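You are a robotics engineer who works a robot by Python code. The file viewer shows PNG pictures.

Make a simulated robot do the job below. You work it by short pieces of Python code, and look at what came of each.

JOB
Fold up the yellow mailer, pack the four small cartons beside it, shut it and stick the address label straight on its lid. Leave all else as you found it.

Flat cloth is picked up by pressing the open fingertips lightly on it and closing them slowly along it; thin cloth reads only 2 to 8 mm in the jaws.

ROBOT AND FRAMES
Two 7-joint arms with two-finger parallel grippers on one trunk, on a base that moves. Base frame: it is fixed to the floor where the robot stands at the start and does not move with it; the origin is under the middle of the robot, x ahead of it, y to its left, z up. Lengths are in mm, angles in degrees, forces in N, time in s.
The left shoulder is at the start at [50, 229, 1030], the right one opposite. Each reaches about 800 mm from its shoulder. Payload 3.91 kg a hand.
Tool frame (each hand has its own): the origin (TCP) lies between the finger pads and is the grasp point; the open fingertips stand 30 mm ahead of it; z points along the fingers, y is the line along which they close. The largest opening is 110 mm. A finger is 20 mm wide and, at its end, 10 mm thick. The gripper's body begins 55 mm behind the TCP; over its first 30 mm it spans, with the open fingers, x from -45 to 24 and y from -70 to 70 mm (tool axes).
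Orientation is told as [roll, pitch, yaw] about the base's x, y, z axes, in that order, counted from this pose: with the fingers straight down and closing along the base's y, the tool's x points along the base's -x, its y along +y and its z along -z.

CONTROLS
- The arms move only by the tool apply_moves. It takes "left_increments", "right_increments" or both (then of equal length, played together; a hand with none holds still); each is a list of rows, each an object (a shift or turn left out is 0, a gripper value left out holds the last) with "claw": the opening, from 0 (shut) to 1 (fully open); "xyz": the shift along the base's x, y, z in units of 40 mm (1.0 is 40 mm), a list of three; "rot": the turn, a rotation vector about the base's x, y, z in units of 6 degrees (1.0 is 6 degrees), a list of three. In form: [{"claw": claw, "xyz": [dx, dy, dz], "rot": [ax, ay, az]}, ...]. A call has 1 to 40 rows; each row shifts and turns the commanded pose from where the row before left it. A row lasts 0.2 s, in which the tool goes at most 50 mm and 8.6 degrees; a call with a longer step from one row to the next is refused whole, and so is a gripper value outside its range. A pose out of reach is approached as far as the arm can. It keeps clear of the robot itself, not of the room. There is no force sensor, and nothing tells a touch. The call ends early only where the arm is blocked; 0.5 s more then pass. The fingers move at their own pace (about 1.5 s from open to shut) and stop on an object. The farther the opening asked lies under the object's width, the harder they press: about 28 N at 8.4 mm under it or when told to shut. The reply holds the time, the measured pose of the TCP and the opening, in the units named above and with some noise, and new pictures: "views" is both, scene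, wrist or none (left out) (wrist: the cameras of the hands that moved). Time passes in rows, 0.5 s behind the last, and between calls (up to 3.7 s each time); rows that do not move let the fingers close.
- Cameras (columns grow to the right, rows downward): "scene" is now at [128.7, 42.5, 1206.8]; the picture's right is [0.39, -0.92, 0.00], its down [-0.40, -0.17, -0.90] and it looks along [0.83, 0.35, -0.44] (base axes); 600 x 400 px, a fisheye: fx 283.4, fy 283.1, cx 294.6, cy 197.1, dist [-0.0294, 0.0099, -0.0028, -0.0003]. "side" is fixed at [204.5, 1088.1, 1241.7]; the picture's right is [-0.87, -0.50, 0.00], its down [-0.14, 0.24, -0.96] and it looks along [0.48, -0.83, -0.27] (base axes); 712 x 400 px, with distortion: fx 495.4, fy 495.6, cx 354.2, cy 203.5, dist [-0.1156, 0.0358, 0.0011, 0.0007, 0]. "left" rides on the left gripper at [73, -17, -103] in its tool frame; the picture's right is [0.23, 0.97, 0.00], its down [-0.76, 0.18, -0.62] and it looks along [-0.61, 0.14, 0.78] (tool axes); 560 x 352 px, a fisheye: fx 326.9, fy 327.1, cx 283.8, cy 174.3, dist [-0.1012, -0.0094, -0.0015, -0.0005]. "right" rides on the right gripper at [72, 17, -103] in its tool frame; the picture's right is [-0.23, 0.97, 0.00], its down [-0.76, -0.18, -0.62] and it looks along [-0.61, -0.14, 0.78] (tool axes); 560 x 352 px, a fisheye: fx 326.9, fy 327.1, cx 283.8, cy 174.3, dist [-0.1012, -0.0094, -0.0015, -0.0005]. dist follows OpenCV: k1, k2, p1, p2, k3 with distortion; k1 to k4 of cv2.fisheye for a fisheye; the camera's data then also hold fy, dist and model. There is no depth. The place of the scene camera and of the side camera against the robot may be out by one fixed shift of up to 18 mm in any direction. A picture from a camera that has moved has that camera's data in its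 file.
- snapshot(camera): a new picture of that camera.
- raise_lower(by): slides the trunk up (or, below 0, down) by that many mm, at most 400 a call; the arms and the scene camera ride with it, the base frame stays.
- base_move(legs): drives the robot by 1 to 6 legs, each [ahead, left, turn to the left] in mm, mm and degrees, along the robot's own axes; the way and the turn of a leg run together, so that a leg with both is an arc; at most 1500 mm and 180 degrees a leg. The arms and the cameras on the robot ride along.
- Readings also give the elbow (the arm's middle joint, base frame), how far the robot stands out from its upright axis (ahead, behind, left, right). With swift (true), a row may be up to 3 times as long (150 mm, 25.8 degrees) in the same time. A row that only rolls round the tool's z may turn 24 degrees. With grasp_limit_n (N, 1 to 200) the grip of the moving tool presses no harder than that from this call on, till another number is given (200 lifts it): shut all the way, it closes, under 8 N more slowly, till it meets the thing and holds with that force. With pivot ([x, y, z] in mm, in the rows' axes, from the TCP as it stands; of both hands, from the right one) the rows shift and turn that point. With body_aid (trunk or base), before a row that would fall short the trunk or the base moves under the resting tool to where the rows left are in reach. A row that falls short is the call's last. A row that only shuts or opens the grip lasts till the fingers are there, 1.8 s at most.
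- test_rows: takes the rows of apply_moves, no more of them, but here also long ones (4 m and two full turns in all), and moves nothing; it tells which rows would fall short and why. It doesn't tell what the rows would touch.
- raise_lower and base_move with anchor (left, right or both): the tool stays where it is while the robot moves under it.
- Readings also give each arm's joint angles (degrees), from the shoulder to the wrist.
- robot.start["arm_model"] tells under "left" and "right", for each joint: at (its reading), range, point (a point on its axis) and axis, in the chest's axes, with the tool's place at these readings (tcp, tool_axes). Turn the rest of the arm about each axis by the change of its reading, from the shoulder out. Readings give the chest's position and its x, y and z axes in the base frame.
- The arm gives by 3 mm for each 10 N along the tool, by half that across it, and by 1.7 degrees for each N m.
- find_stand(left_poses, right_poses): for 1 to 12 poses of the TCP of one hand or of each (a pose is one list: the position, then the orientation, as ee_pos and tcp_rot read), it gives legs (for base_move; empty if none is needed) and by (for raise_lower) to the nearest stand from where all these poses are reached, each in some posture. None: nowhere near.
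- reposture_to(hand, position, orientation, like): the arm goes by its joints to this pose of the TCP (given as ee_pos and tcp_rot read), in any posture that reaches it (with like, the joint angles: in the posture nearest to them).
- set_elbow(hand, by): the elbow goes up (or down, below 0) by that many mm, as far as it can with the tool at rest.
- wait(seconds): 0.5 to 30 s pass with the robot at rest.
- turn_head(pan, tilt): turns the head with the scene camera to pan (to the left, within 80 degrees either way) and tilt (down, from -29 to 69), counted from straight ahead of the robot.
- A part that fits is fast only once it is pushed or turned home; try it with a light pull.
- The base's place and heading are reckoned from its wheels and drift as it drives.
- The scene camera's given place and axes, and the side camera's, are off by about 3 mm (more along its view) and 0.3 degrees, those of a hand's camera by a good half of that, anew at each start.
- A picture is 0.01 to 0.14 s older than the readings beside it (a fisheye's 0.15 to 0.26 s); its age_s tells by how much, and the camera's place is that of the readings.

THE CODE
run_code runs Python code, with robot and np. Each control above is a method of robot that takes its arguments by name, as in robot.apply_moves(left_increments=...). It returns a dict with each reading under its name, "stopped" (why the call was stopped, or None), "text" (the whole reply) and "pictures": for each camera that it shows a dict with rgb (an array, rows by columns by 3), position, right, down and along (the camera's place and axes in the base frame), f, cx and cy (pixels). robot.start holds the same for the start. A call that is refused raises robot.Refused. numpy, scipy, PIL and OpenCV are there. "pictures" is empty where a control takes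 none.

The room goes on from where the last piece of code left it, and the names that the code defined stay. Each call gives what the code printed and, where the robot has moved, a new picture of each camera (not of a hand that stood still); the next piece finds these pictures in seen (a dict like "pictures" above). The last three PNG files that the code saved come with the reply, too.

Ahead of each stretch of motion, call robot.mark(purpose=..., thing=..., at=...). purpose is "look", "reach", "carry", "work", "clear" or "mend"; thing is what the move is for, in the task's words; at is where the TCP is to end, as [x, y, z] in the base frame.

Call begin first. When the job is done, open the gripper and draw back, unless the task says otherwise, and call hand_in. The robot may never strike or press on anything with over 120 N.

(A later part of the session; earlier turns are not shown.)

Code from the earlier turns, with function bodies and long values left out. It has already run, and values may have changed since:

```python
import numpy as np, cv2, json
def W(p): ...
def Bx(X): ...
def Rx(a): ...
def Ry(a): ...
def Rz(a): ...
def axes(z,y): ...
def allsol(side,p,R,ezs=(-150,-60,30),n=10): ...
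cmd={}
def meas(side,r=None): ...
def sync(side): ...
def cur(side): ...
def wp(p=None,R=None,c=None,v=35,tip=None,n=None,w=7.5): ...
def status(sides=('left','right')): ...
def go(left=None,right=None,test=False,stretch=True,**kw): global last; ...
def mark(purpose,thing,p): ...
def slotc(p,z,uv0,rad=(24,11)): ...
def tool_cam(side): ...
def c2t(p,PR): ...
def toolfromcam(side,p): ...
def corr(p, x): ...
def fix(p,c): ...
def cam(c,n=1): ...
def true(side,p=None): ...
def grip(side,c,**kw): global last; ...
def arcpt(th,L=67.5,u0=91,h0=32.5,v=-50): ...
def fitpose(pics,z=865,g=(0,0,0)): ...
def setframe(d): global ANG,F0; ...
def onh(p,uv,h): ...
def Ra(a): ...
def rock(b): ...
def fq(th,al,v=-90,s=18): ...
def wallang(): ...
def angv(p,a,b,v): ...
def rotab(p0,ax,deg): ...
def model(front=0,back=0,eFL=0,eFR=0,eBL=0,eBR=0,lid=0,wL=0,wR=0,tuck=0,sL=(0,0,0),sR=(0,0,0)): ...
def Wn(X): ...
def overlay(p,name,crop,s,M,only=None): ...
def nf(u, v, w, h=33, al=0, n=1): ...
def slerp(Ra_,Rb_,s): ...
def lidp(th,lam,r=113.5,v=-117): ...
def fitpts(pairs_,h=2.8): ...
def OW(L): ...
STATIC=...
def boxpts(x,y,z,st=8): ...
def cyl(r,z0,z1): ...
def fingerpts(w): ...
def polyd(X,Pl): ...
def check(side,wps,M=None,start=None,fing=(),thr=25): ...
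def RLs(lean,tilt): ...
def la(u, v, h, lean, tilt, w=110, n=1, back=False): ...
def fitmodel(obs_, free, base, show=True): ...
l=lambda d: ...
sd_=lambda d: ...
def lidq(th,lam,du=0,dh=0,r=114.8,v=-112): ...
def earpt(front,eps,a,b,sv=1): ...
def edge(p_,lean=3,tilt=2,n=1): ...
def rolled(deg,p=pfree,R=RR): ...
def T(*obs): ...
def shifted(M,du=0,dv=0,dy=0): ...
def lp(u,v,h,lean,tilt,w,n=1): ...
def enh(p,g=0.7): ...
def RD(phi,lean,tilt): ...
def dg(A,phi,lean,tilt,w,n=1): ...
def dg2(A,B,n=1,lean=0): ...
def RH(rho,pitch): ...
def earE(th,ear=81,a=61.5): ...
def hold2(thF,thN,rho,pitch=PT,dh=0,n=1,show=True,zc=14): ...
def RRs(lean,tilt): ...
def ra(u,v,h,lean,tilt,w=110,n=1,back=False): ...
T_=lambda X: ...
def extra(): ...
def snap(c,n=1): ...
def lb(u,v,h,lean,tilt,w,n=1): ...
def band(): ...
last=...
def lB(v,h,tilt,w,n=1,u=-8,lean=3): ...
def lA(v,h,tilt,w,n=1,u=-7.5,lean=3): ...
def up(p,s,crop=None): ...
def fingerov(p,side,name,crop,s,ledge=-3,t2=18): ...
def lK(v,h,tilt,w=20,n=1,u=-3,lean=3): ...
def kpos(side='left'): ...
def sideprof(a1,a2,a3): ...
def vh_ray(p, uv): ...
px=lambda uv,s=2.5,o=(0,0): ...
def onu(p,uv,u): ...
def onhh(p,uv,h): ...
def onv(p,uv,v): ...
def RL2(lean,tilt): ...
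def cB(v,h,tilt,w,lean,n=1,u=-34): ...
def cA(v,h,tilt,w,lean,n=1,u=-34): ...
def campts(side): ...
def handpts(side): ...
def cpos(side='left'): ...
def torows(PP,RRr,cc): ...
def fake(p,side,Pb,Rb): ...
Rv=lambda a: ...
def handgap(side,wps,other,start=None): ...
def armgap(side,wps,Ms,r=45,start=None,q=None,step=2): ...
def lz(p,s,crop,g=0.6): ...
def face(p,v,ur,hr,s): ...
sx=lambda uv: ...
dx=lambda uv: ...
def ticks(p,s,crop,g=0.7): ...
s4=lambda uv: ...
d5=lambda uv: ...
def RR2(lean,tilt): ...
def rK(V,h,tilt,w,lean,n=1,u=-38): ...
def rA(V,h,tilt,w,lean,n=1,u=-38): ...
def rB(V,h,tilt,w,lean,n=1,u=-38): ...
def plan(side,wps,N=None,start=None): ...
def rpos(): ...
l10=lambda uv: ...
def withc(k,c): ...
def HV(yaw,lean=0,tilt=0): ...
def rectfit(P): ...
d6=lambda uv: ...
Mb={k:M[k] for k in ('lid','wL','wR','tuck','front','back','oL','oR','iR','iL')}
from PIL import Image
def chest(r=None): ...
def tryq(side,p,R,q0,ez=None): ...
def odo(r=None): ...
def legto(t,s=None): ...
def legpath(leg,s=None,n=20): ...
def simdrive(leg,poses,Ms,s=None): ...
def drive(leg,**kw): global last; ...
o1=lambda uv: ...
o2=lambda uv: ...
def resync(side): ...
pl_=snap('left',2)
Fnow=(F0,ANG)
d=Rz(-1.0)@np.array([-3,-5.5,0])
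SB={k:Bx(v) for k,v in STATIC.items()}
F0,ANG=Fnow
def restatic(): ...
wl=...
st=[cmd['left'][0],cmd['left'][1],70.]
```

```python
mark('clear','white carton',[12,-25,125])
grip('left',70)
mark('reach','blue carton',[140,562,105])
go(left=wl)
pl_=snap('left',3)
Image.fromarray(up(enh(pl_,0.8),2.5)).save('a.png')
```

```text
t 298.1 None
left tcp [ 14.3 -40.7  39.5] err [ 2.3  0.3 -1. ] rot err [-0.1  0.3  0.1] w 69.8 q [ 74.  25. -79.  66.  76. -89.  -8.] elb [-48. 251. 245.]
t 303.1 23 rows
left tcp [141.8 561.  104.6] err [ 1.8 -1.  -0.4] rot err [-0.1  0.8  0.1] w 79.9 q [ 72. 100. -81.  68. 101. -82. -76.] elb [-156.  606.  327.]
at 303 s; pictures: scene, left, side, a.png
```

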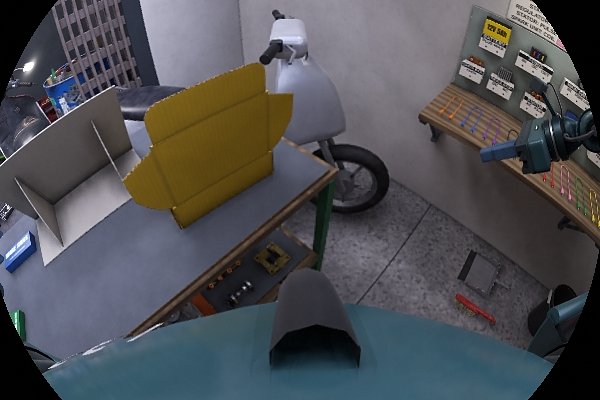

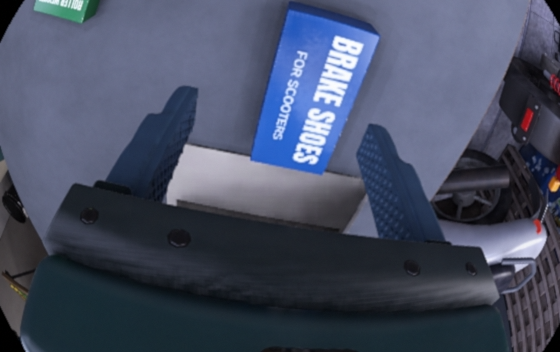

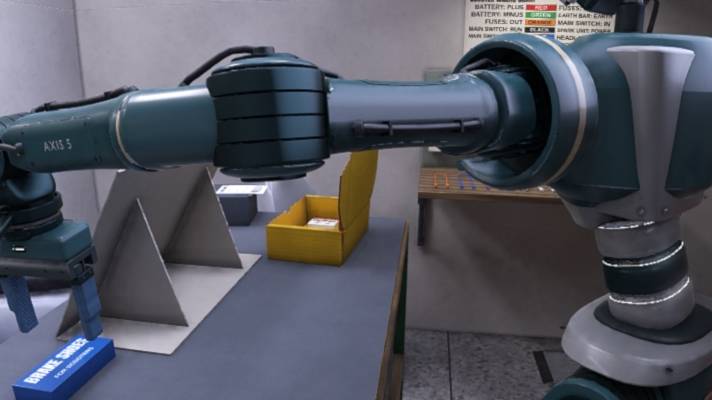

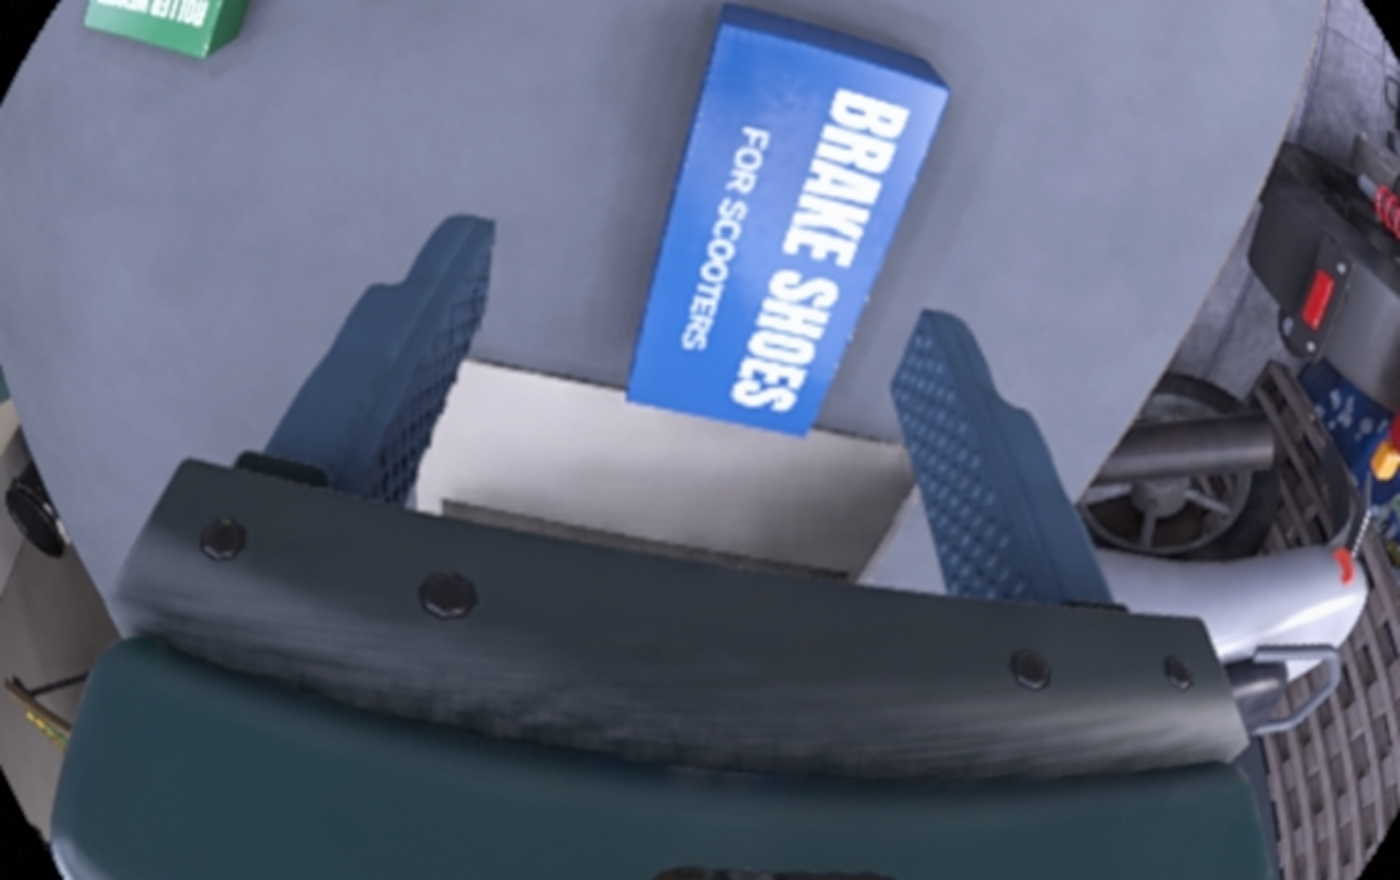

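```python
plU=pl_
for h in (22,26,30): pb=rectfit([onhh(plU,px(uv),h) for uv in [(721,25),(949,90),(806,436),(628,400)]])
print([np.round(onhh(plU,px(uv),26),1) for uv in [(721,25),(949,90),(806,436),(628,400)]])
print('bottom',onhh(plU,px((725,3)),1),onhh(plU,px((927,62)),1))
print('sign base edge',onhh(plU,px((470,361)),3),onhh(plU,px((900,446)),3))
print('green corners',onhh(plU,px((206,58)),21),onhh(plU,px((87,26)),21))
```

```text
centre [161.7 542.6  22. ] sides 54.5 114.3 azimuths 4.7 -85.2
centre [160.7 544.8  26. ] sides 53.3 111.7 azimuths 4.7 -85.2
centre [159.8 547.   30. ] sides 52.1 109.2 azimuths 4.7 -85.2
[array([129.4, 598.2,  26. ]), array([182.7, 602.8,  26. ]), array([191.8, 491.2,  26. ]), array([138.9, 487. ,  26. ])]
bottom [129.8 598.5   1. ] [183.1 602.5   1. ]
sign base edge [ 88.3 466.1   3. ] [233.7 478.5   3. ]
green corners [ -6.9 564.5  21. ] [-69.9 577.   21. ]
at 303 s; pictures: none, as the robot has not moved
```

```python
Rb=HV(94.8,5)
wl=[wp([156,553,70],Rb,80,v=25),wp([159,550.5,47],Rb,78,v=18),wp([159,550,34.5],Rb,76,v=10)]
check('left',wl,Mb,thr=60); armgap('left',wl,Mb,50)
mark('reach','blue carton',[160,549,34])
go(left=wl)
grip('left',0)
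plU2=snap('left',2)
Image.fromarray(up(enh(plU2,0.8),2.5)).save('a.png')
wl=[wp([154,556,75],Rb,0,v=18),wp([80,572,115],HV(90,5),0,v=35),wp([-10,535,130],HV(72,5),0,v=40),wp([-30,400,135],HV(45,5),0,v=42),wp([-2,220,135],HV(12,5),0,v=42),wp([0,90,125],HV(0,5),0,v=35),wp([-2,58,112],HV(0,5),0,v=18)]
check('left',wl,Mb,fing=('oL','front','lid'),thr=60); armgap('left',wl,Mb,50)
go(left=wl,test=True);
def heldgap(side,wps,X,Ms,thr=50):
    PP,RRr,cc=plan(side,wps); obs_={k:Bx(v) for k,v in STATIC.items()}; obs_.update(Ms); out={}
    for i,(P_,R_) in enumerate(zip(PP,RRr)):
        Y=Bx(P_+X@R_.T)
        for k,Pl in obs_.items():
            d=polyd(Y,Pl).min()
            if d<out.get(k,(1e9,))[0]: out[k]=(round(float(d),1),i)
    print('held',{k:v for k,v in out.items() if v[0]<thr})
heldgap('left',wl,boxpts((-62,54),(-27,27),(6,34),6),Mb)
```

```text
left 5 rows {'signboard': (32.6, 5), 'hmin': (87.2, 5), 'f:hmin': (3.7, 5)}
forearm {} q end [ 67.  93. -89.  62. 107. -71. -79.]
t 304.6 5 rows
left tcp [160.8 549.5  33.5] err [ 1.8 -0.5 -1. ] rot err [ 0.1  0.6 -0.3] w 76.1 q [ 66.  93. -88.  61. 107. -71. -80.] elb [-126.  583.  314.]
t 305.7 None
left tcp [160.6 549.2  33.4] err [ 1.6 -0.8 -1.1] rot err [-0.2  0.7 -0. ] w 54.4 q [ 66.  93. -88.  61. 107. -71. -79.] elb [-126.  583.  314.]
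left 21 rows {'signboard': (6.8, 16), 'gusR': (59.4, 17), 'lid': (40.3, 21), 'wL': (42.4, 20), 'tuck': (44.6, 21), 'f:oL': (25.9, 19), 'hmin': (87.2, 0), 'f:hmin': (3.7, 0)}
forearm {} q end [ 79.  45. -76.  91.  87. -96. -94.]
21 rows; every row is in reach
held {'signboard': (23.2, 2), 'lid': (11.2, 21), 'wL': (13.3, 18), 'front': (27.4, 21), 'back': (17.1, 21), 'oL': (14.9, 19), 'iL': (13.8, 20)}
at 306 s; pictures: scene, left, side, a.png
```

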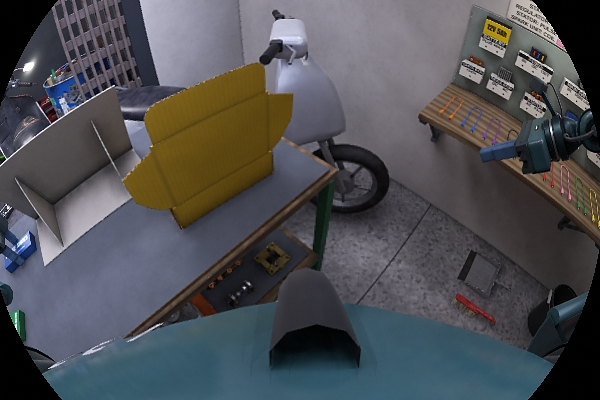

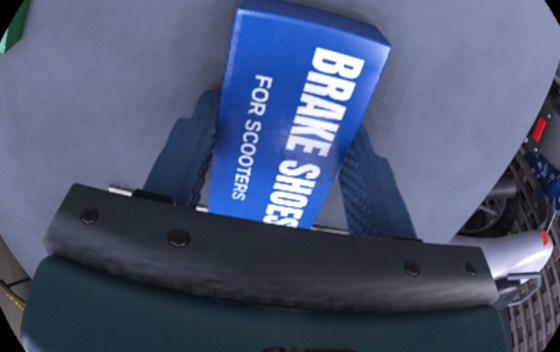

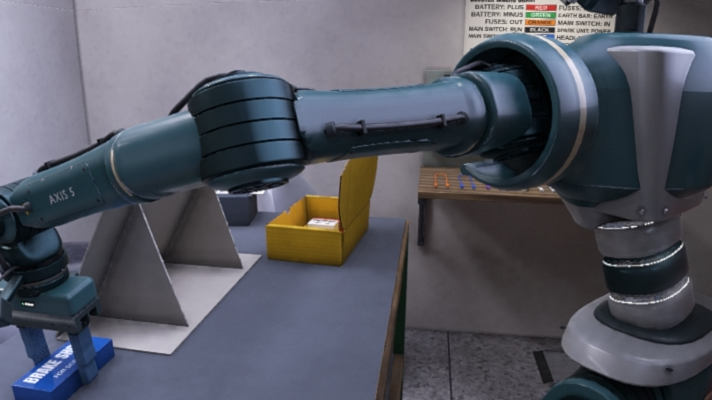

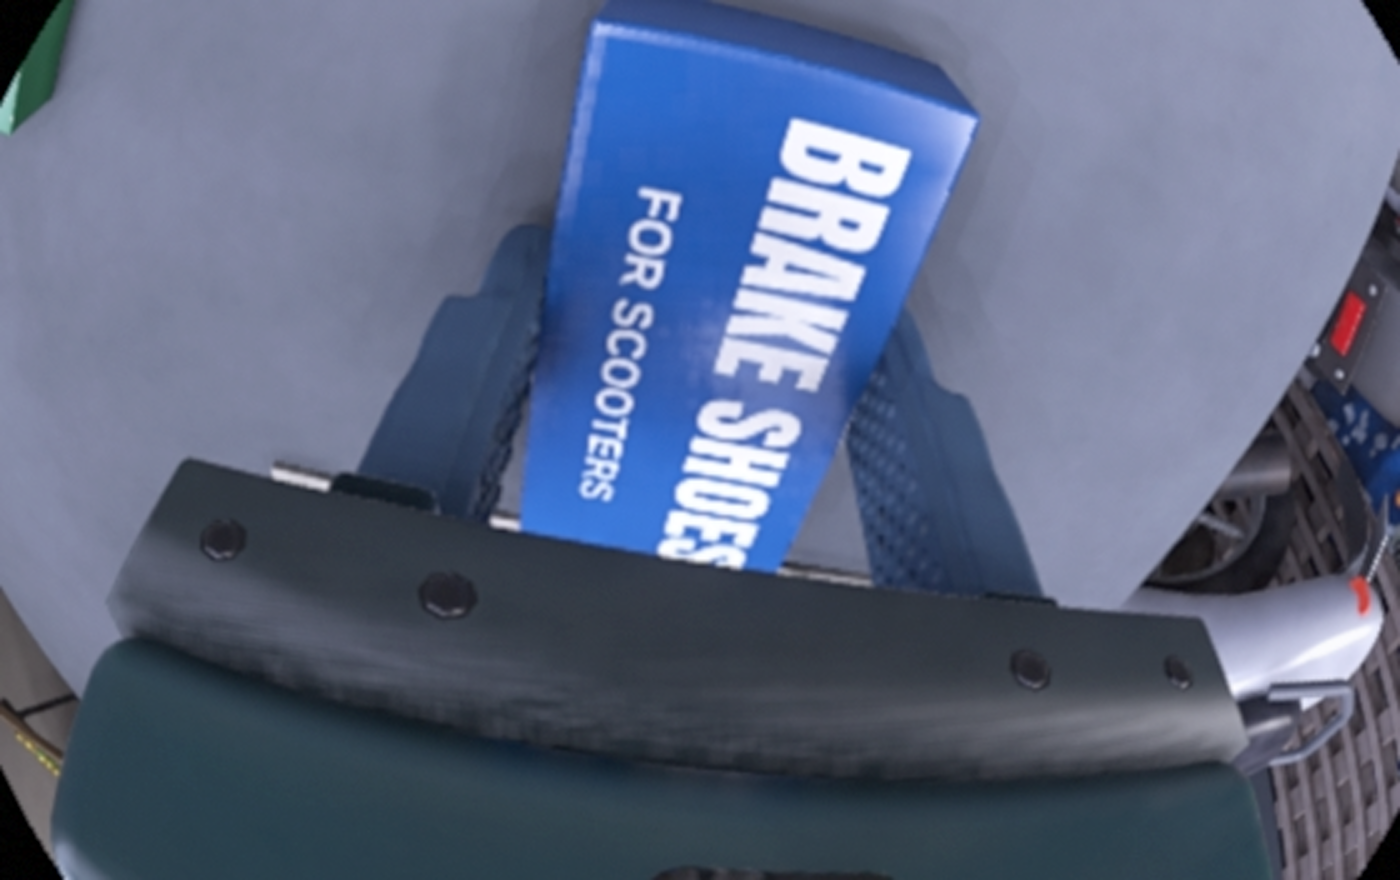

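```python
wl=[wp([154,556,75],Rb,0,v=18),wp([80,572,108],HV(92,5),0,v=35),wp([-10,535,118],HV(82,5),0,v=40),wp([-30,400,122],HV(70,5),0,v=42),wp([2,220,123],HV(52,5),0,v=42),wp([5,110,121],HV(25,5),0,v=35),wp([0,62,116],HV(4,5),0,v=25),wp([-3,57,108],HV(0,5),0,v=12,w=4)]
check('left',wl,Mb,fing=('oL','front','lid'),thr=60); armgap('left',wl,Mb,50)
XB=boxpts((-62,54),(-27,27),(6,34),6)
heldgap('left',wl,XB,Mb)
go(left=wl,test=True);
print([np.round(onhh(plU2,px(uv),26),1) for uv in [(593,25),(978,120)]])
```

```text
left 23 rows {'signboard': (22.6, 20), 'gusR': (59.1, 19), 'lid': (39.1, 23), 'wL': (38.2, 18), 'tuck': (43.6, 20), 'f:oL': (18.5, 19), 'hmin': (87.2, 0), 'f:hmin': (3.7, 0)}
forearm {} q end [ 79.  45. -77.  91.  87. -95. -93.]
held {'signboard': (23.2, 2), 'lid': (10.0, 23), 'wL': (13.4, 19), 'front': (18.3, 19), 'back': (13.5, 23), 'oL': (9.5, 21), 'iL': (8.1, 21)}
23 rows; every row is in reach
[array([127.1, 598.5,  26. ]), array([180.2, 603.3,  26. ])]
at 306 s; pictures: scene, side
```

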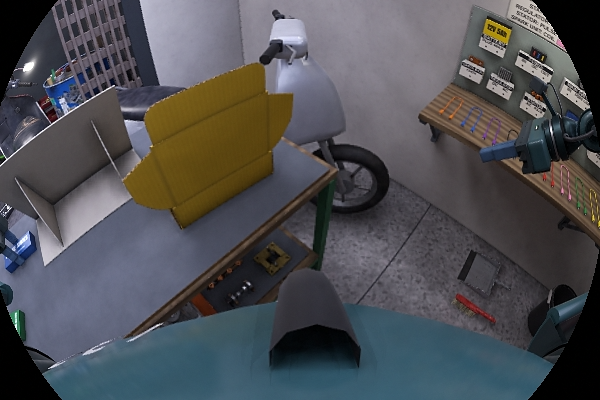

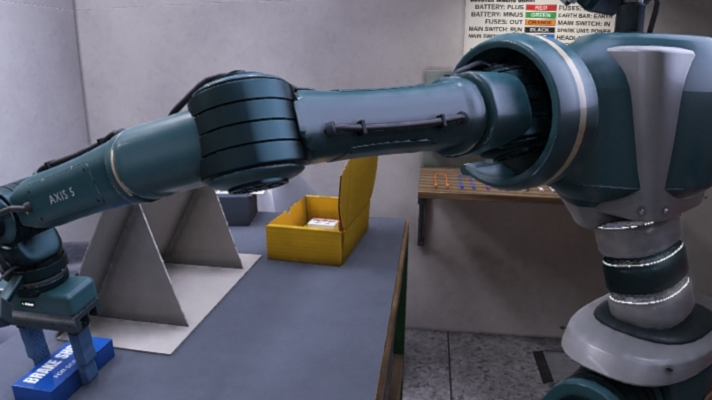

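```python
for k,dh in ((4,3),(5,4),(6,3)): wl[k]['p'][2]+=dh
mark('carry','blue carton',[-4,58,36])
go(left=wl)
pl_=snap('left',3)
Image.fromarray(up(enh(pl_,0.8),2.5)).save('b.png')
overlay(pl_,'a.png',np.array([0,0,560,352]),2.5,Mb,only=('base','front','iL','oL','iR','oR'))
```

```text
t 310.7 23 rows
left tcp [ -3.5  56.4 106.5] err [-0.5 -0.6 -1.5] rot err [ 0.6 -0.4  0.2] w 54.4 q [ 77.  44. -76.  90.  86. -96. -93.] elb [-28. 350. 269.]
at 311 s; pictures: scene, left, side, b.png, a.png
```

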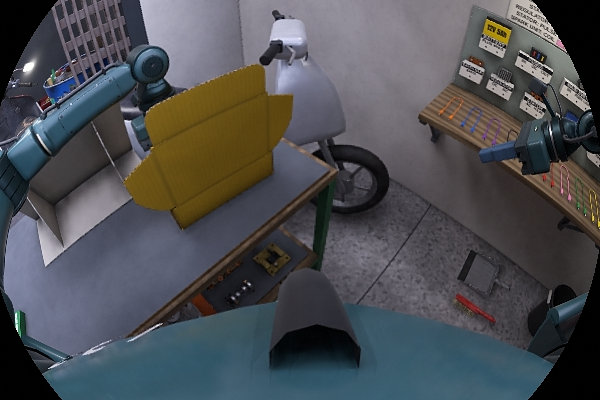

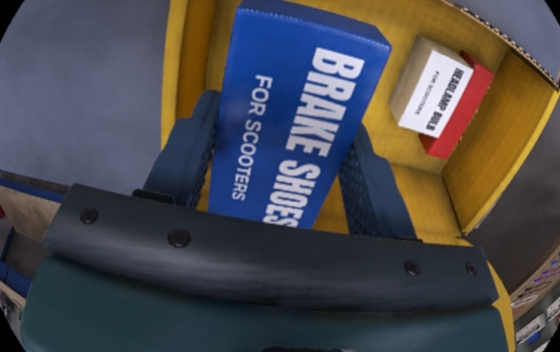

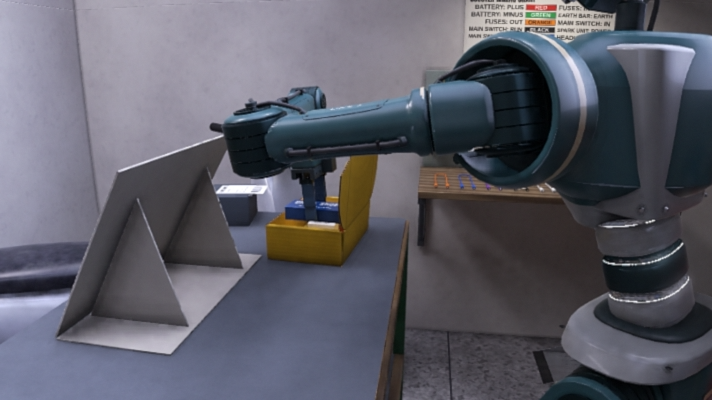

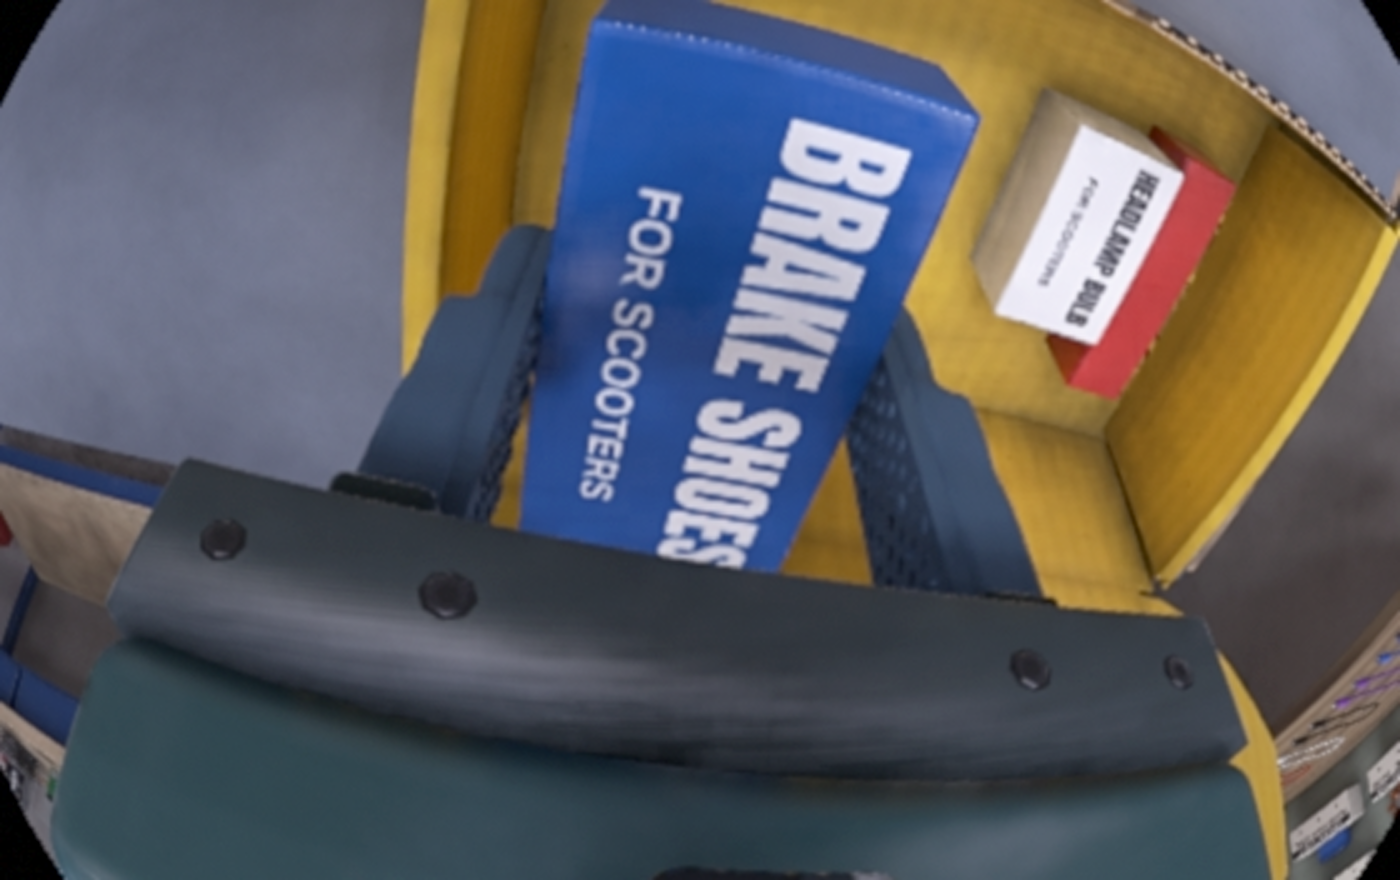

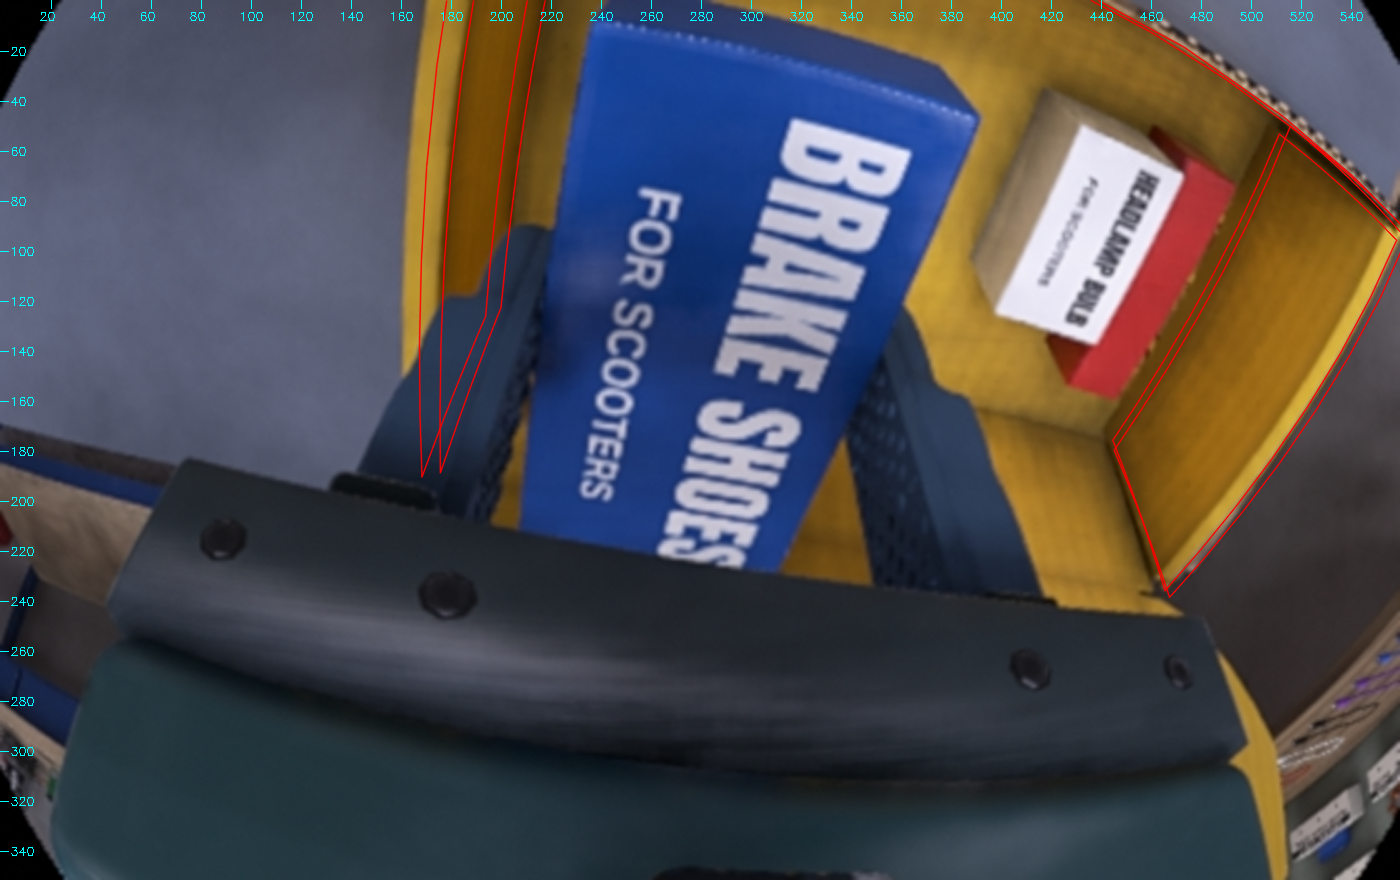

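```python
plU3=pl_
print('L inner top',onhh(plU3,px((440,290)),73),onhh(plU3,px((470,5)),73),'outer',onhh(plU3,px((403,360)),73),onhh(plU3,px((427,5)),73),'foot',onhh(plU3,px((513,220)),3.5),onhh(plU3,px((545,5)),3.5))
print('white foot',onhh(plU3,px((1047,88)),3.5),onhh(plU3,px((974,260)),3.5))
print('white top',[np.round(onhh(plU3,px(uv),37),1) for uv in [(1082,125),(1184,174),(1095,345),(996,313)]])
print('back foot',onhh(plU3,px((980,408)),3.5),onhh(plU3,px((1104,435)),3.5),'far foot corner',onhh(plU3,px((1270,122)),3.5))
print('blue top front',[np.round(onhh(plU3,px(uv),26+73.1),1) for uv in [(593,25),(978,120),(522,520),(782,570)]])
```

```text
L inner top [-16.3 109.1  73. ] [ 44.  108.9  73. ] outer [-36.4 117.3  73. ] [ 43.5 116.8  73. ] foot [-37.7 108.    3.5] [ 28.1 108.6   3.5]
white foot [ 42.1 -23.4   3.5] [-17.  -23.6   3.5]
white top [array([ 42.9, -19.5,  37. ]), array([ 43.3, -53.4,  37. ]), array([-14.2, -53.2,  37. ]), array([-13.9, -19.8,  37. ])]
back foot [-69.3 -49.9   3.5] [ -67.7 -104.5    3.5] far foot corner [  70.1 -103.7    3.5]
blue top front [array([49.9, 84.1, 99.1]), array([50.4, 30.3, 99.1]), array([-49.5,  83.9,  99.1]), array([-50.8,  29.3,  99.1])]
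at 311 s; pictures: none, as the robot has not moved
```

```python
Rp=HV(0,5)
wl=[wp([-4,59.5,75],Rp,0,v=20),wp([-5,60,50],Rp,0,v=16),wp([-5,60,37],Rp,0,v=9)]
check('left',wl,Mb,thr=40); armgap('left',wl,Mb,50)
go(left=wl)
pl_=snap('left',2)
Image.fromarray(up(enh(pl_,0.8),2.5)).save('b.png')
```

```text
left 5 rows {'signboard': (39.0, 0), 'lid': (33.3, 5), 'wL': (38.4, 5), 'oL': (17.9, 5), 'iL': (18.3, 5), 'hmin': (89.7, 5), 'f:hmin': (6.2, 5)}
forearm {'lid': (39.9, 5), 'wL': (39.4, 5)} q end [ 70.  44. -78.  89.  81. -88. -95.]
t 312.9 5 rows
left tcp [-5.6 57.1 39.1] err [-0.6 -2.9  2.1] rot err [ 0.6 -0.4  0.3] w 54.4 q [ 71.  43. -79.  89.  81. -89. -94.] elb [-33. 356. 244.]
at 313 s; pictures: scene, left, side, b.png
```

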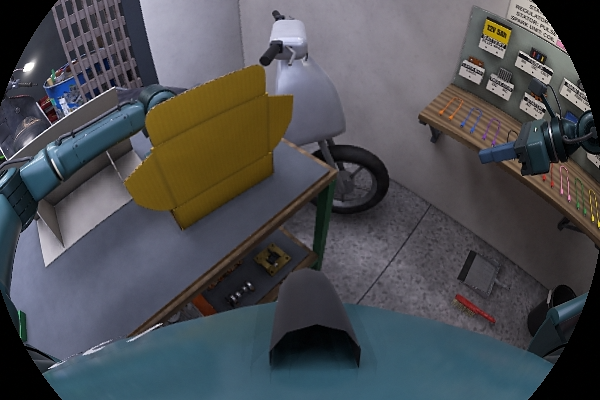

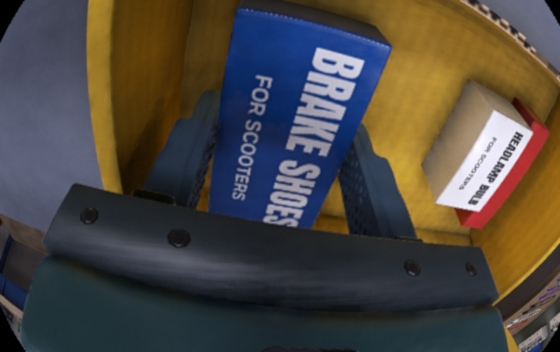

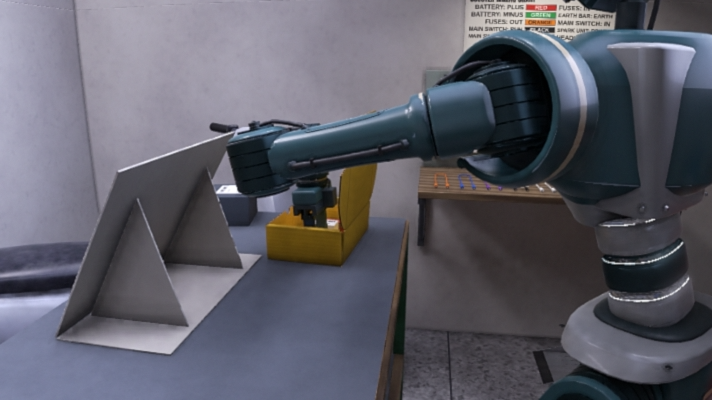

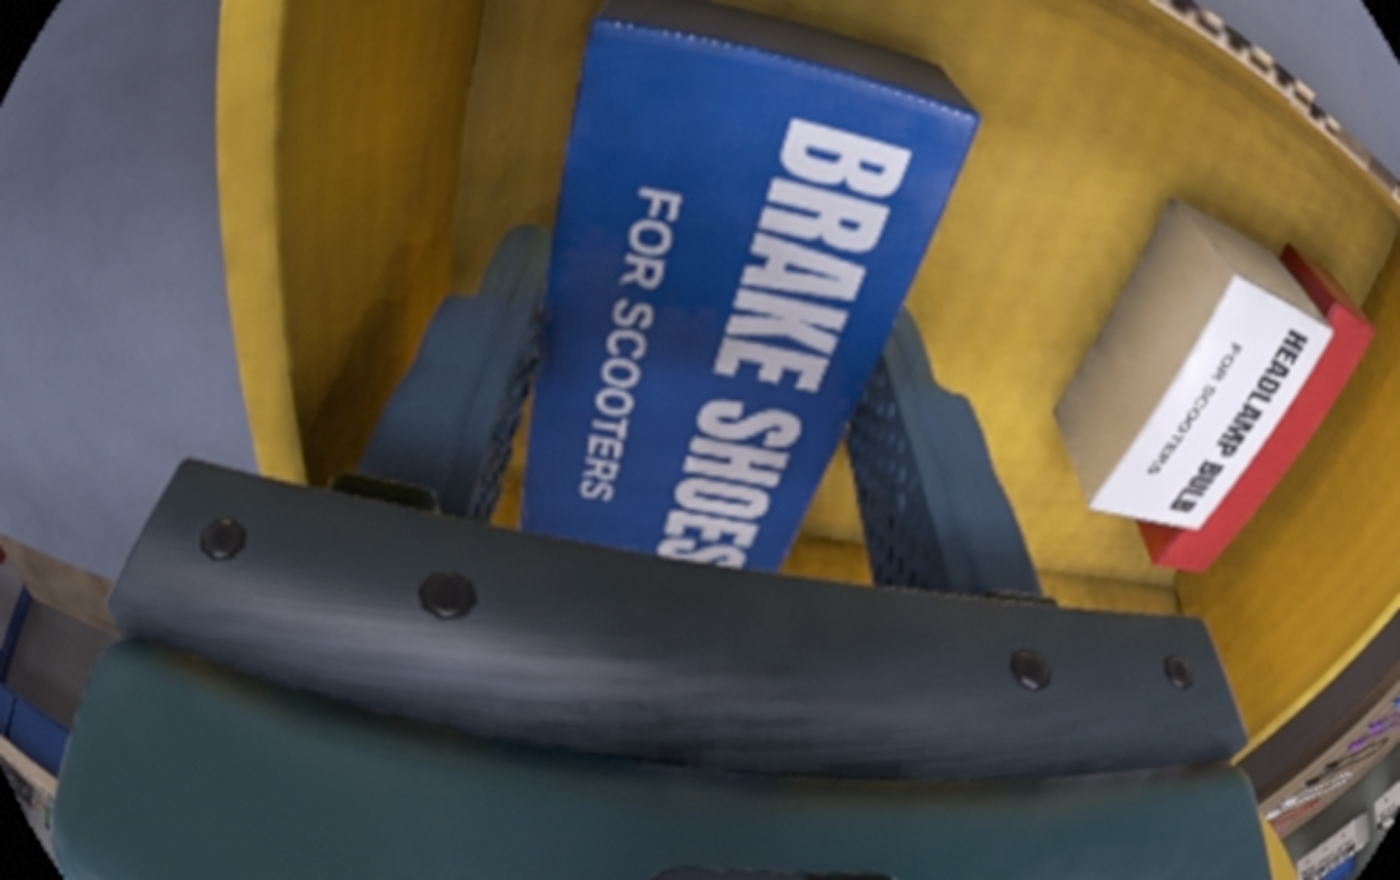

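```python
pl_=snap('left',6); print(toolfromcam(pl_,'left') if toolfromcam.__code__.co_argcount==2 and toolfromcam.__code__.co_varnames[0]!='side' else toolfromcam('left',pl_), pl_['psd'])
print('white foot',onhh(pl_,px((1172,200)),3.5),onhh(pl_,px((1055,412)),3.5))
print('L foot',onhh(pl_,px((447,280)),3.5),onhh(pl_,px((483,5)),3.5),'L inner top',onhh(pl_,px((303,480)),73),onhh(pl_,px((280,10)),73))
print('blue',[np.round(onhh(pl_,px(uv),30),1) for uv in [(593,25),(978,120),(522,520),(782,570)]])
print(last['chest position'],last['trunk travel left (down, up)'])
```

```text
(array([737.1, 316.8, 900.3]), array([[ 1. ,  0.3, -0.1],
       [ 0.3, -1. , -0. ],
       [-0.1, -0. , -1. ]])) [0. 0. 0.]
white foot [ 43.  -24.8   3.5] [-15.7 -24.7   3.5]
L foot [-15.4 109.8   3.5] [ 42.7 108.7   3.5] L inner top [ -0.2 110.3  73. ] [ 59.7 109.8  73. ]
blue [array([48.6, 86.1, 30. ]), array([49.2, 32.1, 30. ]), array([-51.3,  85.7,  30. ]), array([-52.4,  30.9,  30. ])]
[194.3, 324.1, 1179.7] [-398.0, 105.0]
at 313 s; pictures: none, as the robot has not moved
```

```python
go(left=[wp([-5,60.5,35],Rp,0,n=1)])
mark('clear','blue carton',[-3,60,115])
grip('left',60)
wl=[wp([-4,60,72],Rp,60,v=20),wp([0,66,118],HV(6,5),62,v=30),wp([4,130,126],HV(35,3),75),wp([-5,240,126],HV(60,0),88,v=45),wp([-35,480,115],HV(76,0),92,v=48),wp([-40,585,92],HV(78.5,0),92,v=28)]
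check('left',wl,Mb,fing=('oL','front','lid'),thr=60); armgap('left',wl,Mb,50)
go(left=wl,test=True);
```

```text
t 314.0 1 rows
left tcp [-5.  57.3 36.4] err [-0.  -3.2  1.4] rot err [ 0.5 -0.2  0.4] w 54.4 q [ 71.  43. -79.  89.  81. -88. -95.] elb [-34. 351. 247.]
t 314.6 None
left tcp [-5.3 58.8 35.1] err [-0.3 -1.7  0.1] rot err [ 0.4 -0.  -0.2] w 59.6 q [ 71.  43. -79.  88.  81. -88. -95.] elb [-35. 354. 241.]
left 21 rows {'signboard': (22.7, 5), 'lid': (33.2, 0), 'f:lid': (58.4, 5), 'wL': (29.8, 8), 'tuck': (40.3, 6), 'front': (47.8, 0), 'f:front': (44.8, 9), 'back': (48.4, 0), 'oL': (15.9, 0), 'f:oL': (5.5, 0), 'iL': (16.2, 0), 'hmin': (87.7, 0), 'f:hmin': (4.2, 0)}
forearm {'lid': (39.6, 0), 'wL': (38.8, 0)} q end [ 76. 133. -93. 111.  94. -74. -83.]
21 rows; every row is in reach
at 315 s; pictures: scene, left, side
```

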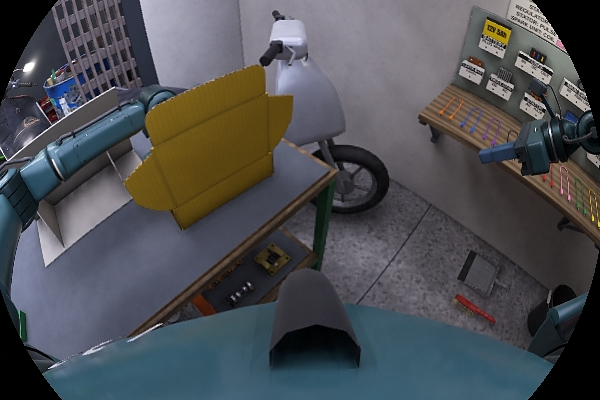

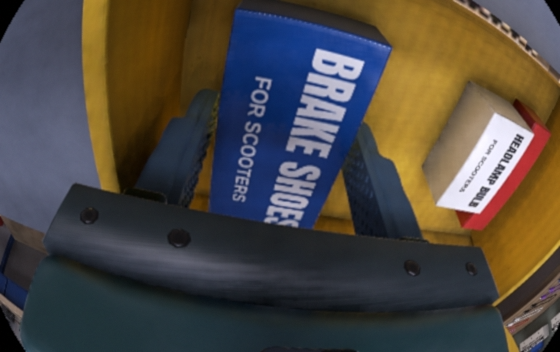

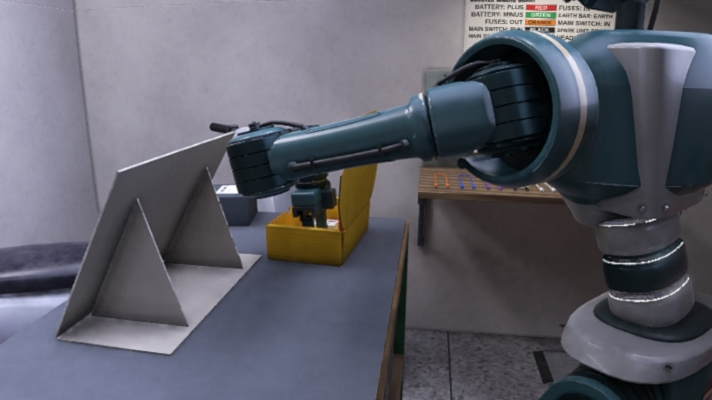

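```python
wl[1]['c']=60
mark('reach','green carton',[-40,585,92])
go(left=wl)
pl_=snap('left',3)
Image.fromarray(up(enh(pl_,0.8),2.5)).save('b.png')
```

```text
t 319.3 21 rows
left tcp [-40.1 584.1  93.7] err [-0.1 -0.9  1.7] rot err [ 0.1  0.4 -0.3] w 91.6 q [ 74. 132. -92. 111.  96. -74. -83.] elb [-318.  660.  369.]
at 319 s; pictures: scene, left, side, b.png
```

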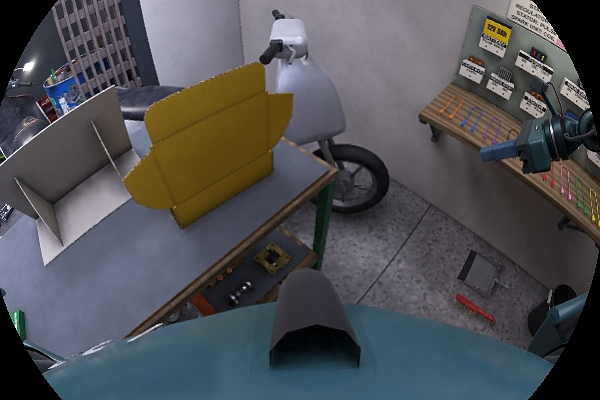

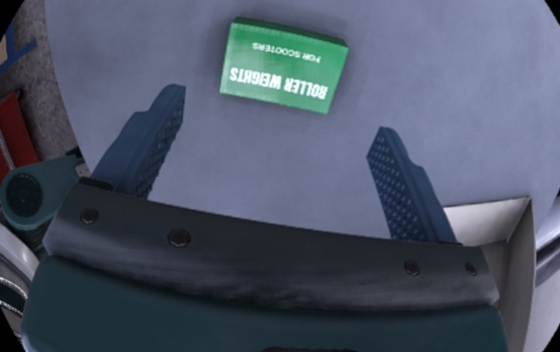

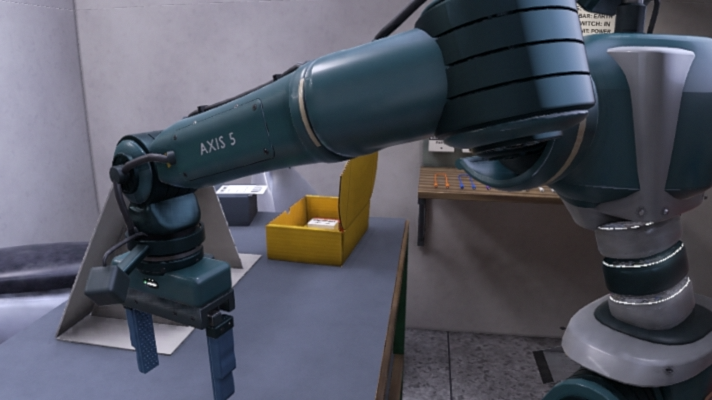

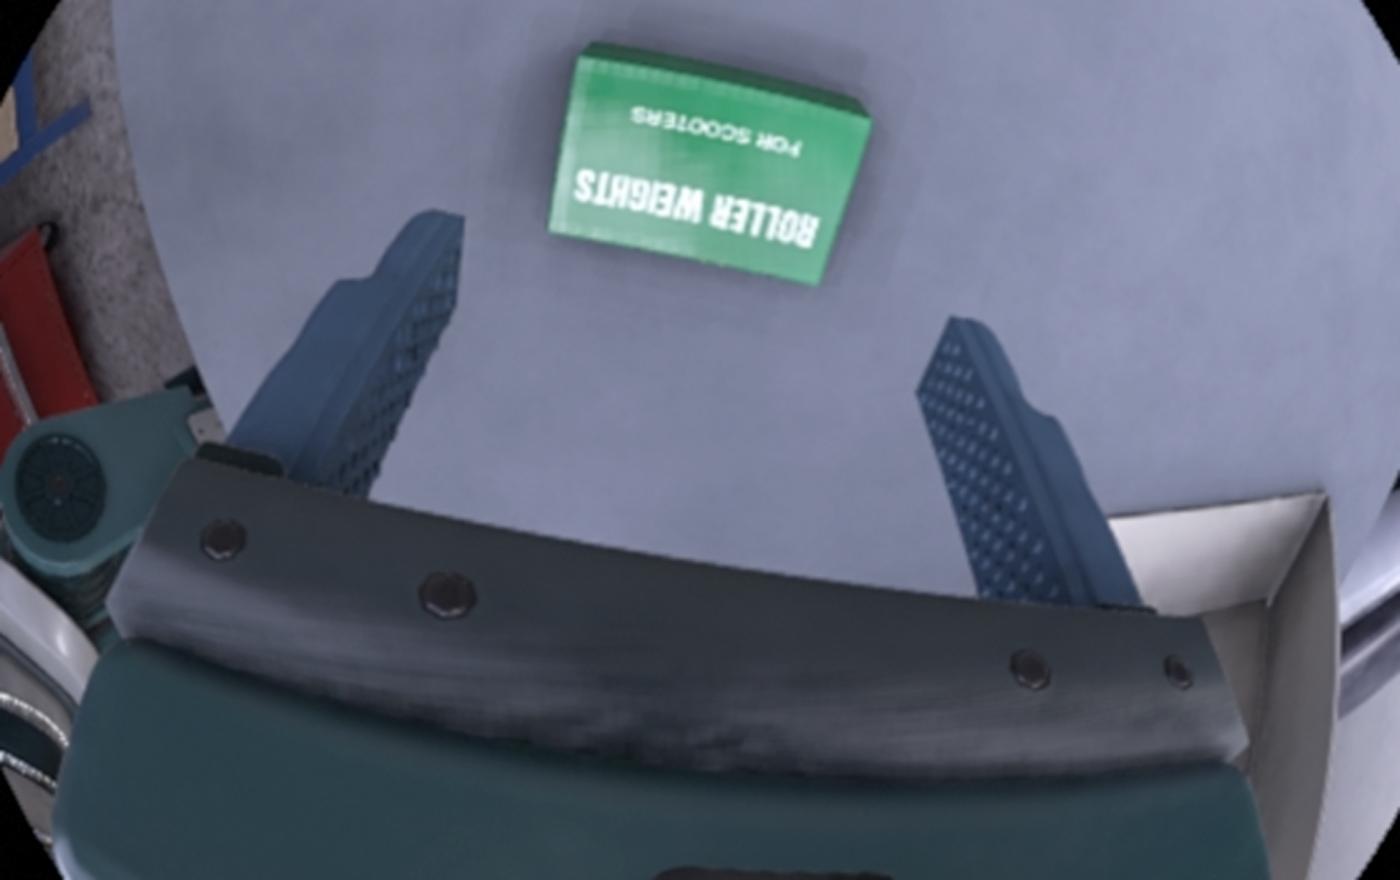

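```python
plG=pl_
pg=rectfit([onhh(plG,px(uv),21) for uv in [(578,56),(873,118),(818,286),(548,232)]])
print('bottom',onhh(plG,px((593,41)),1),onhh(plG,px((858,99)),1),'top',onhh(plG,px((578,56)),21),onhh(plG,px((873,118)),21))
```

```text
centre [-40.8 595.   21. ] sides 66.2 44.8 azimuths -11.4 -101.3
bottom [-68.5 623.4   1. ] [ -3.8 610.    1. ] top [-68.9 623.4  21. ] [ -3.8 610.6  21. ]
at 319 s; pictures: none, as the robot has not moved
```

```python
Rg=HV(78.6)
mark('reach','green carton',[-40.8,595,34])
go(left=[wp([-40.7,595,55],Rg,90,v=24),wp([-40.7,595.8,33.5],Rg,88,v=12)])
grip('left',0)
plG2=snap('left',2)
Image.fromarray(up(enh(plG2,0.8),2.5)).save('a.png')
print(Bx(toolfromcam('left',plG2)[0]))
wl=[wp([-40,590,65],Rg,0,v=18),wp([-30,480,112],HV(81),0,v=42),wp([8,230,126],HV(87),0,v=46),wp([10,70,124],HV(90),0,v=42),wp([9,6,108],HV(90),0,v=20)]
check('left',wl,Mb,fing=('oL','front','lid'),thr=60); armgap('left',wl,Mb,50)
heldgap('left',wl,boxpts((-23,23),(-34,34),(13,34),6),Mb)
go(left=wl,test=True);
```

```text
t 320.6 4 rows
left tcp [-40.1 592.2  33.2] err [ 0.6 -3.6 -0.3] rot err [0.1 0.3 0. ] w 88.0 q [  77.  129. -104.  108.   91.  -65.  -83.] elb [-298.  660.  354.]
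t 321.6 None
left tcp [-40.3 592.8  33.2] err [ 0.4 -3.  -0.3] rot err [0.1 0.3 0. ] w 67.4 q [  77.  129. -104.  108.   91.  -64.  -83.] elb [-303.  662.  354.]
[-40.  593.3  34.2]
left 18 rows {'signboard': (44.4, 10), 'lid': (21.1, 18), 'wL': (22.4, 12), 'tuck': (24.1, 18), 'f:front': (57.6, 18), 'f:oL': (23.4, 13), 'hmin': (88.5, 0), 'f:hmin': (3.5, 0)}
forearm {'tuck': (37.4, 18)} q end [ 82.  36. -81.  81.  83. -93.  -4.]
held {'front': (33.3, 18), 'oL': (19.2, 14), 'iL': (18.7, 14)}
18 rows; every row is in reach
at 322 s; pictures: scene, left, side, a.png
```

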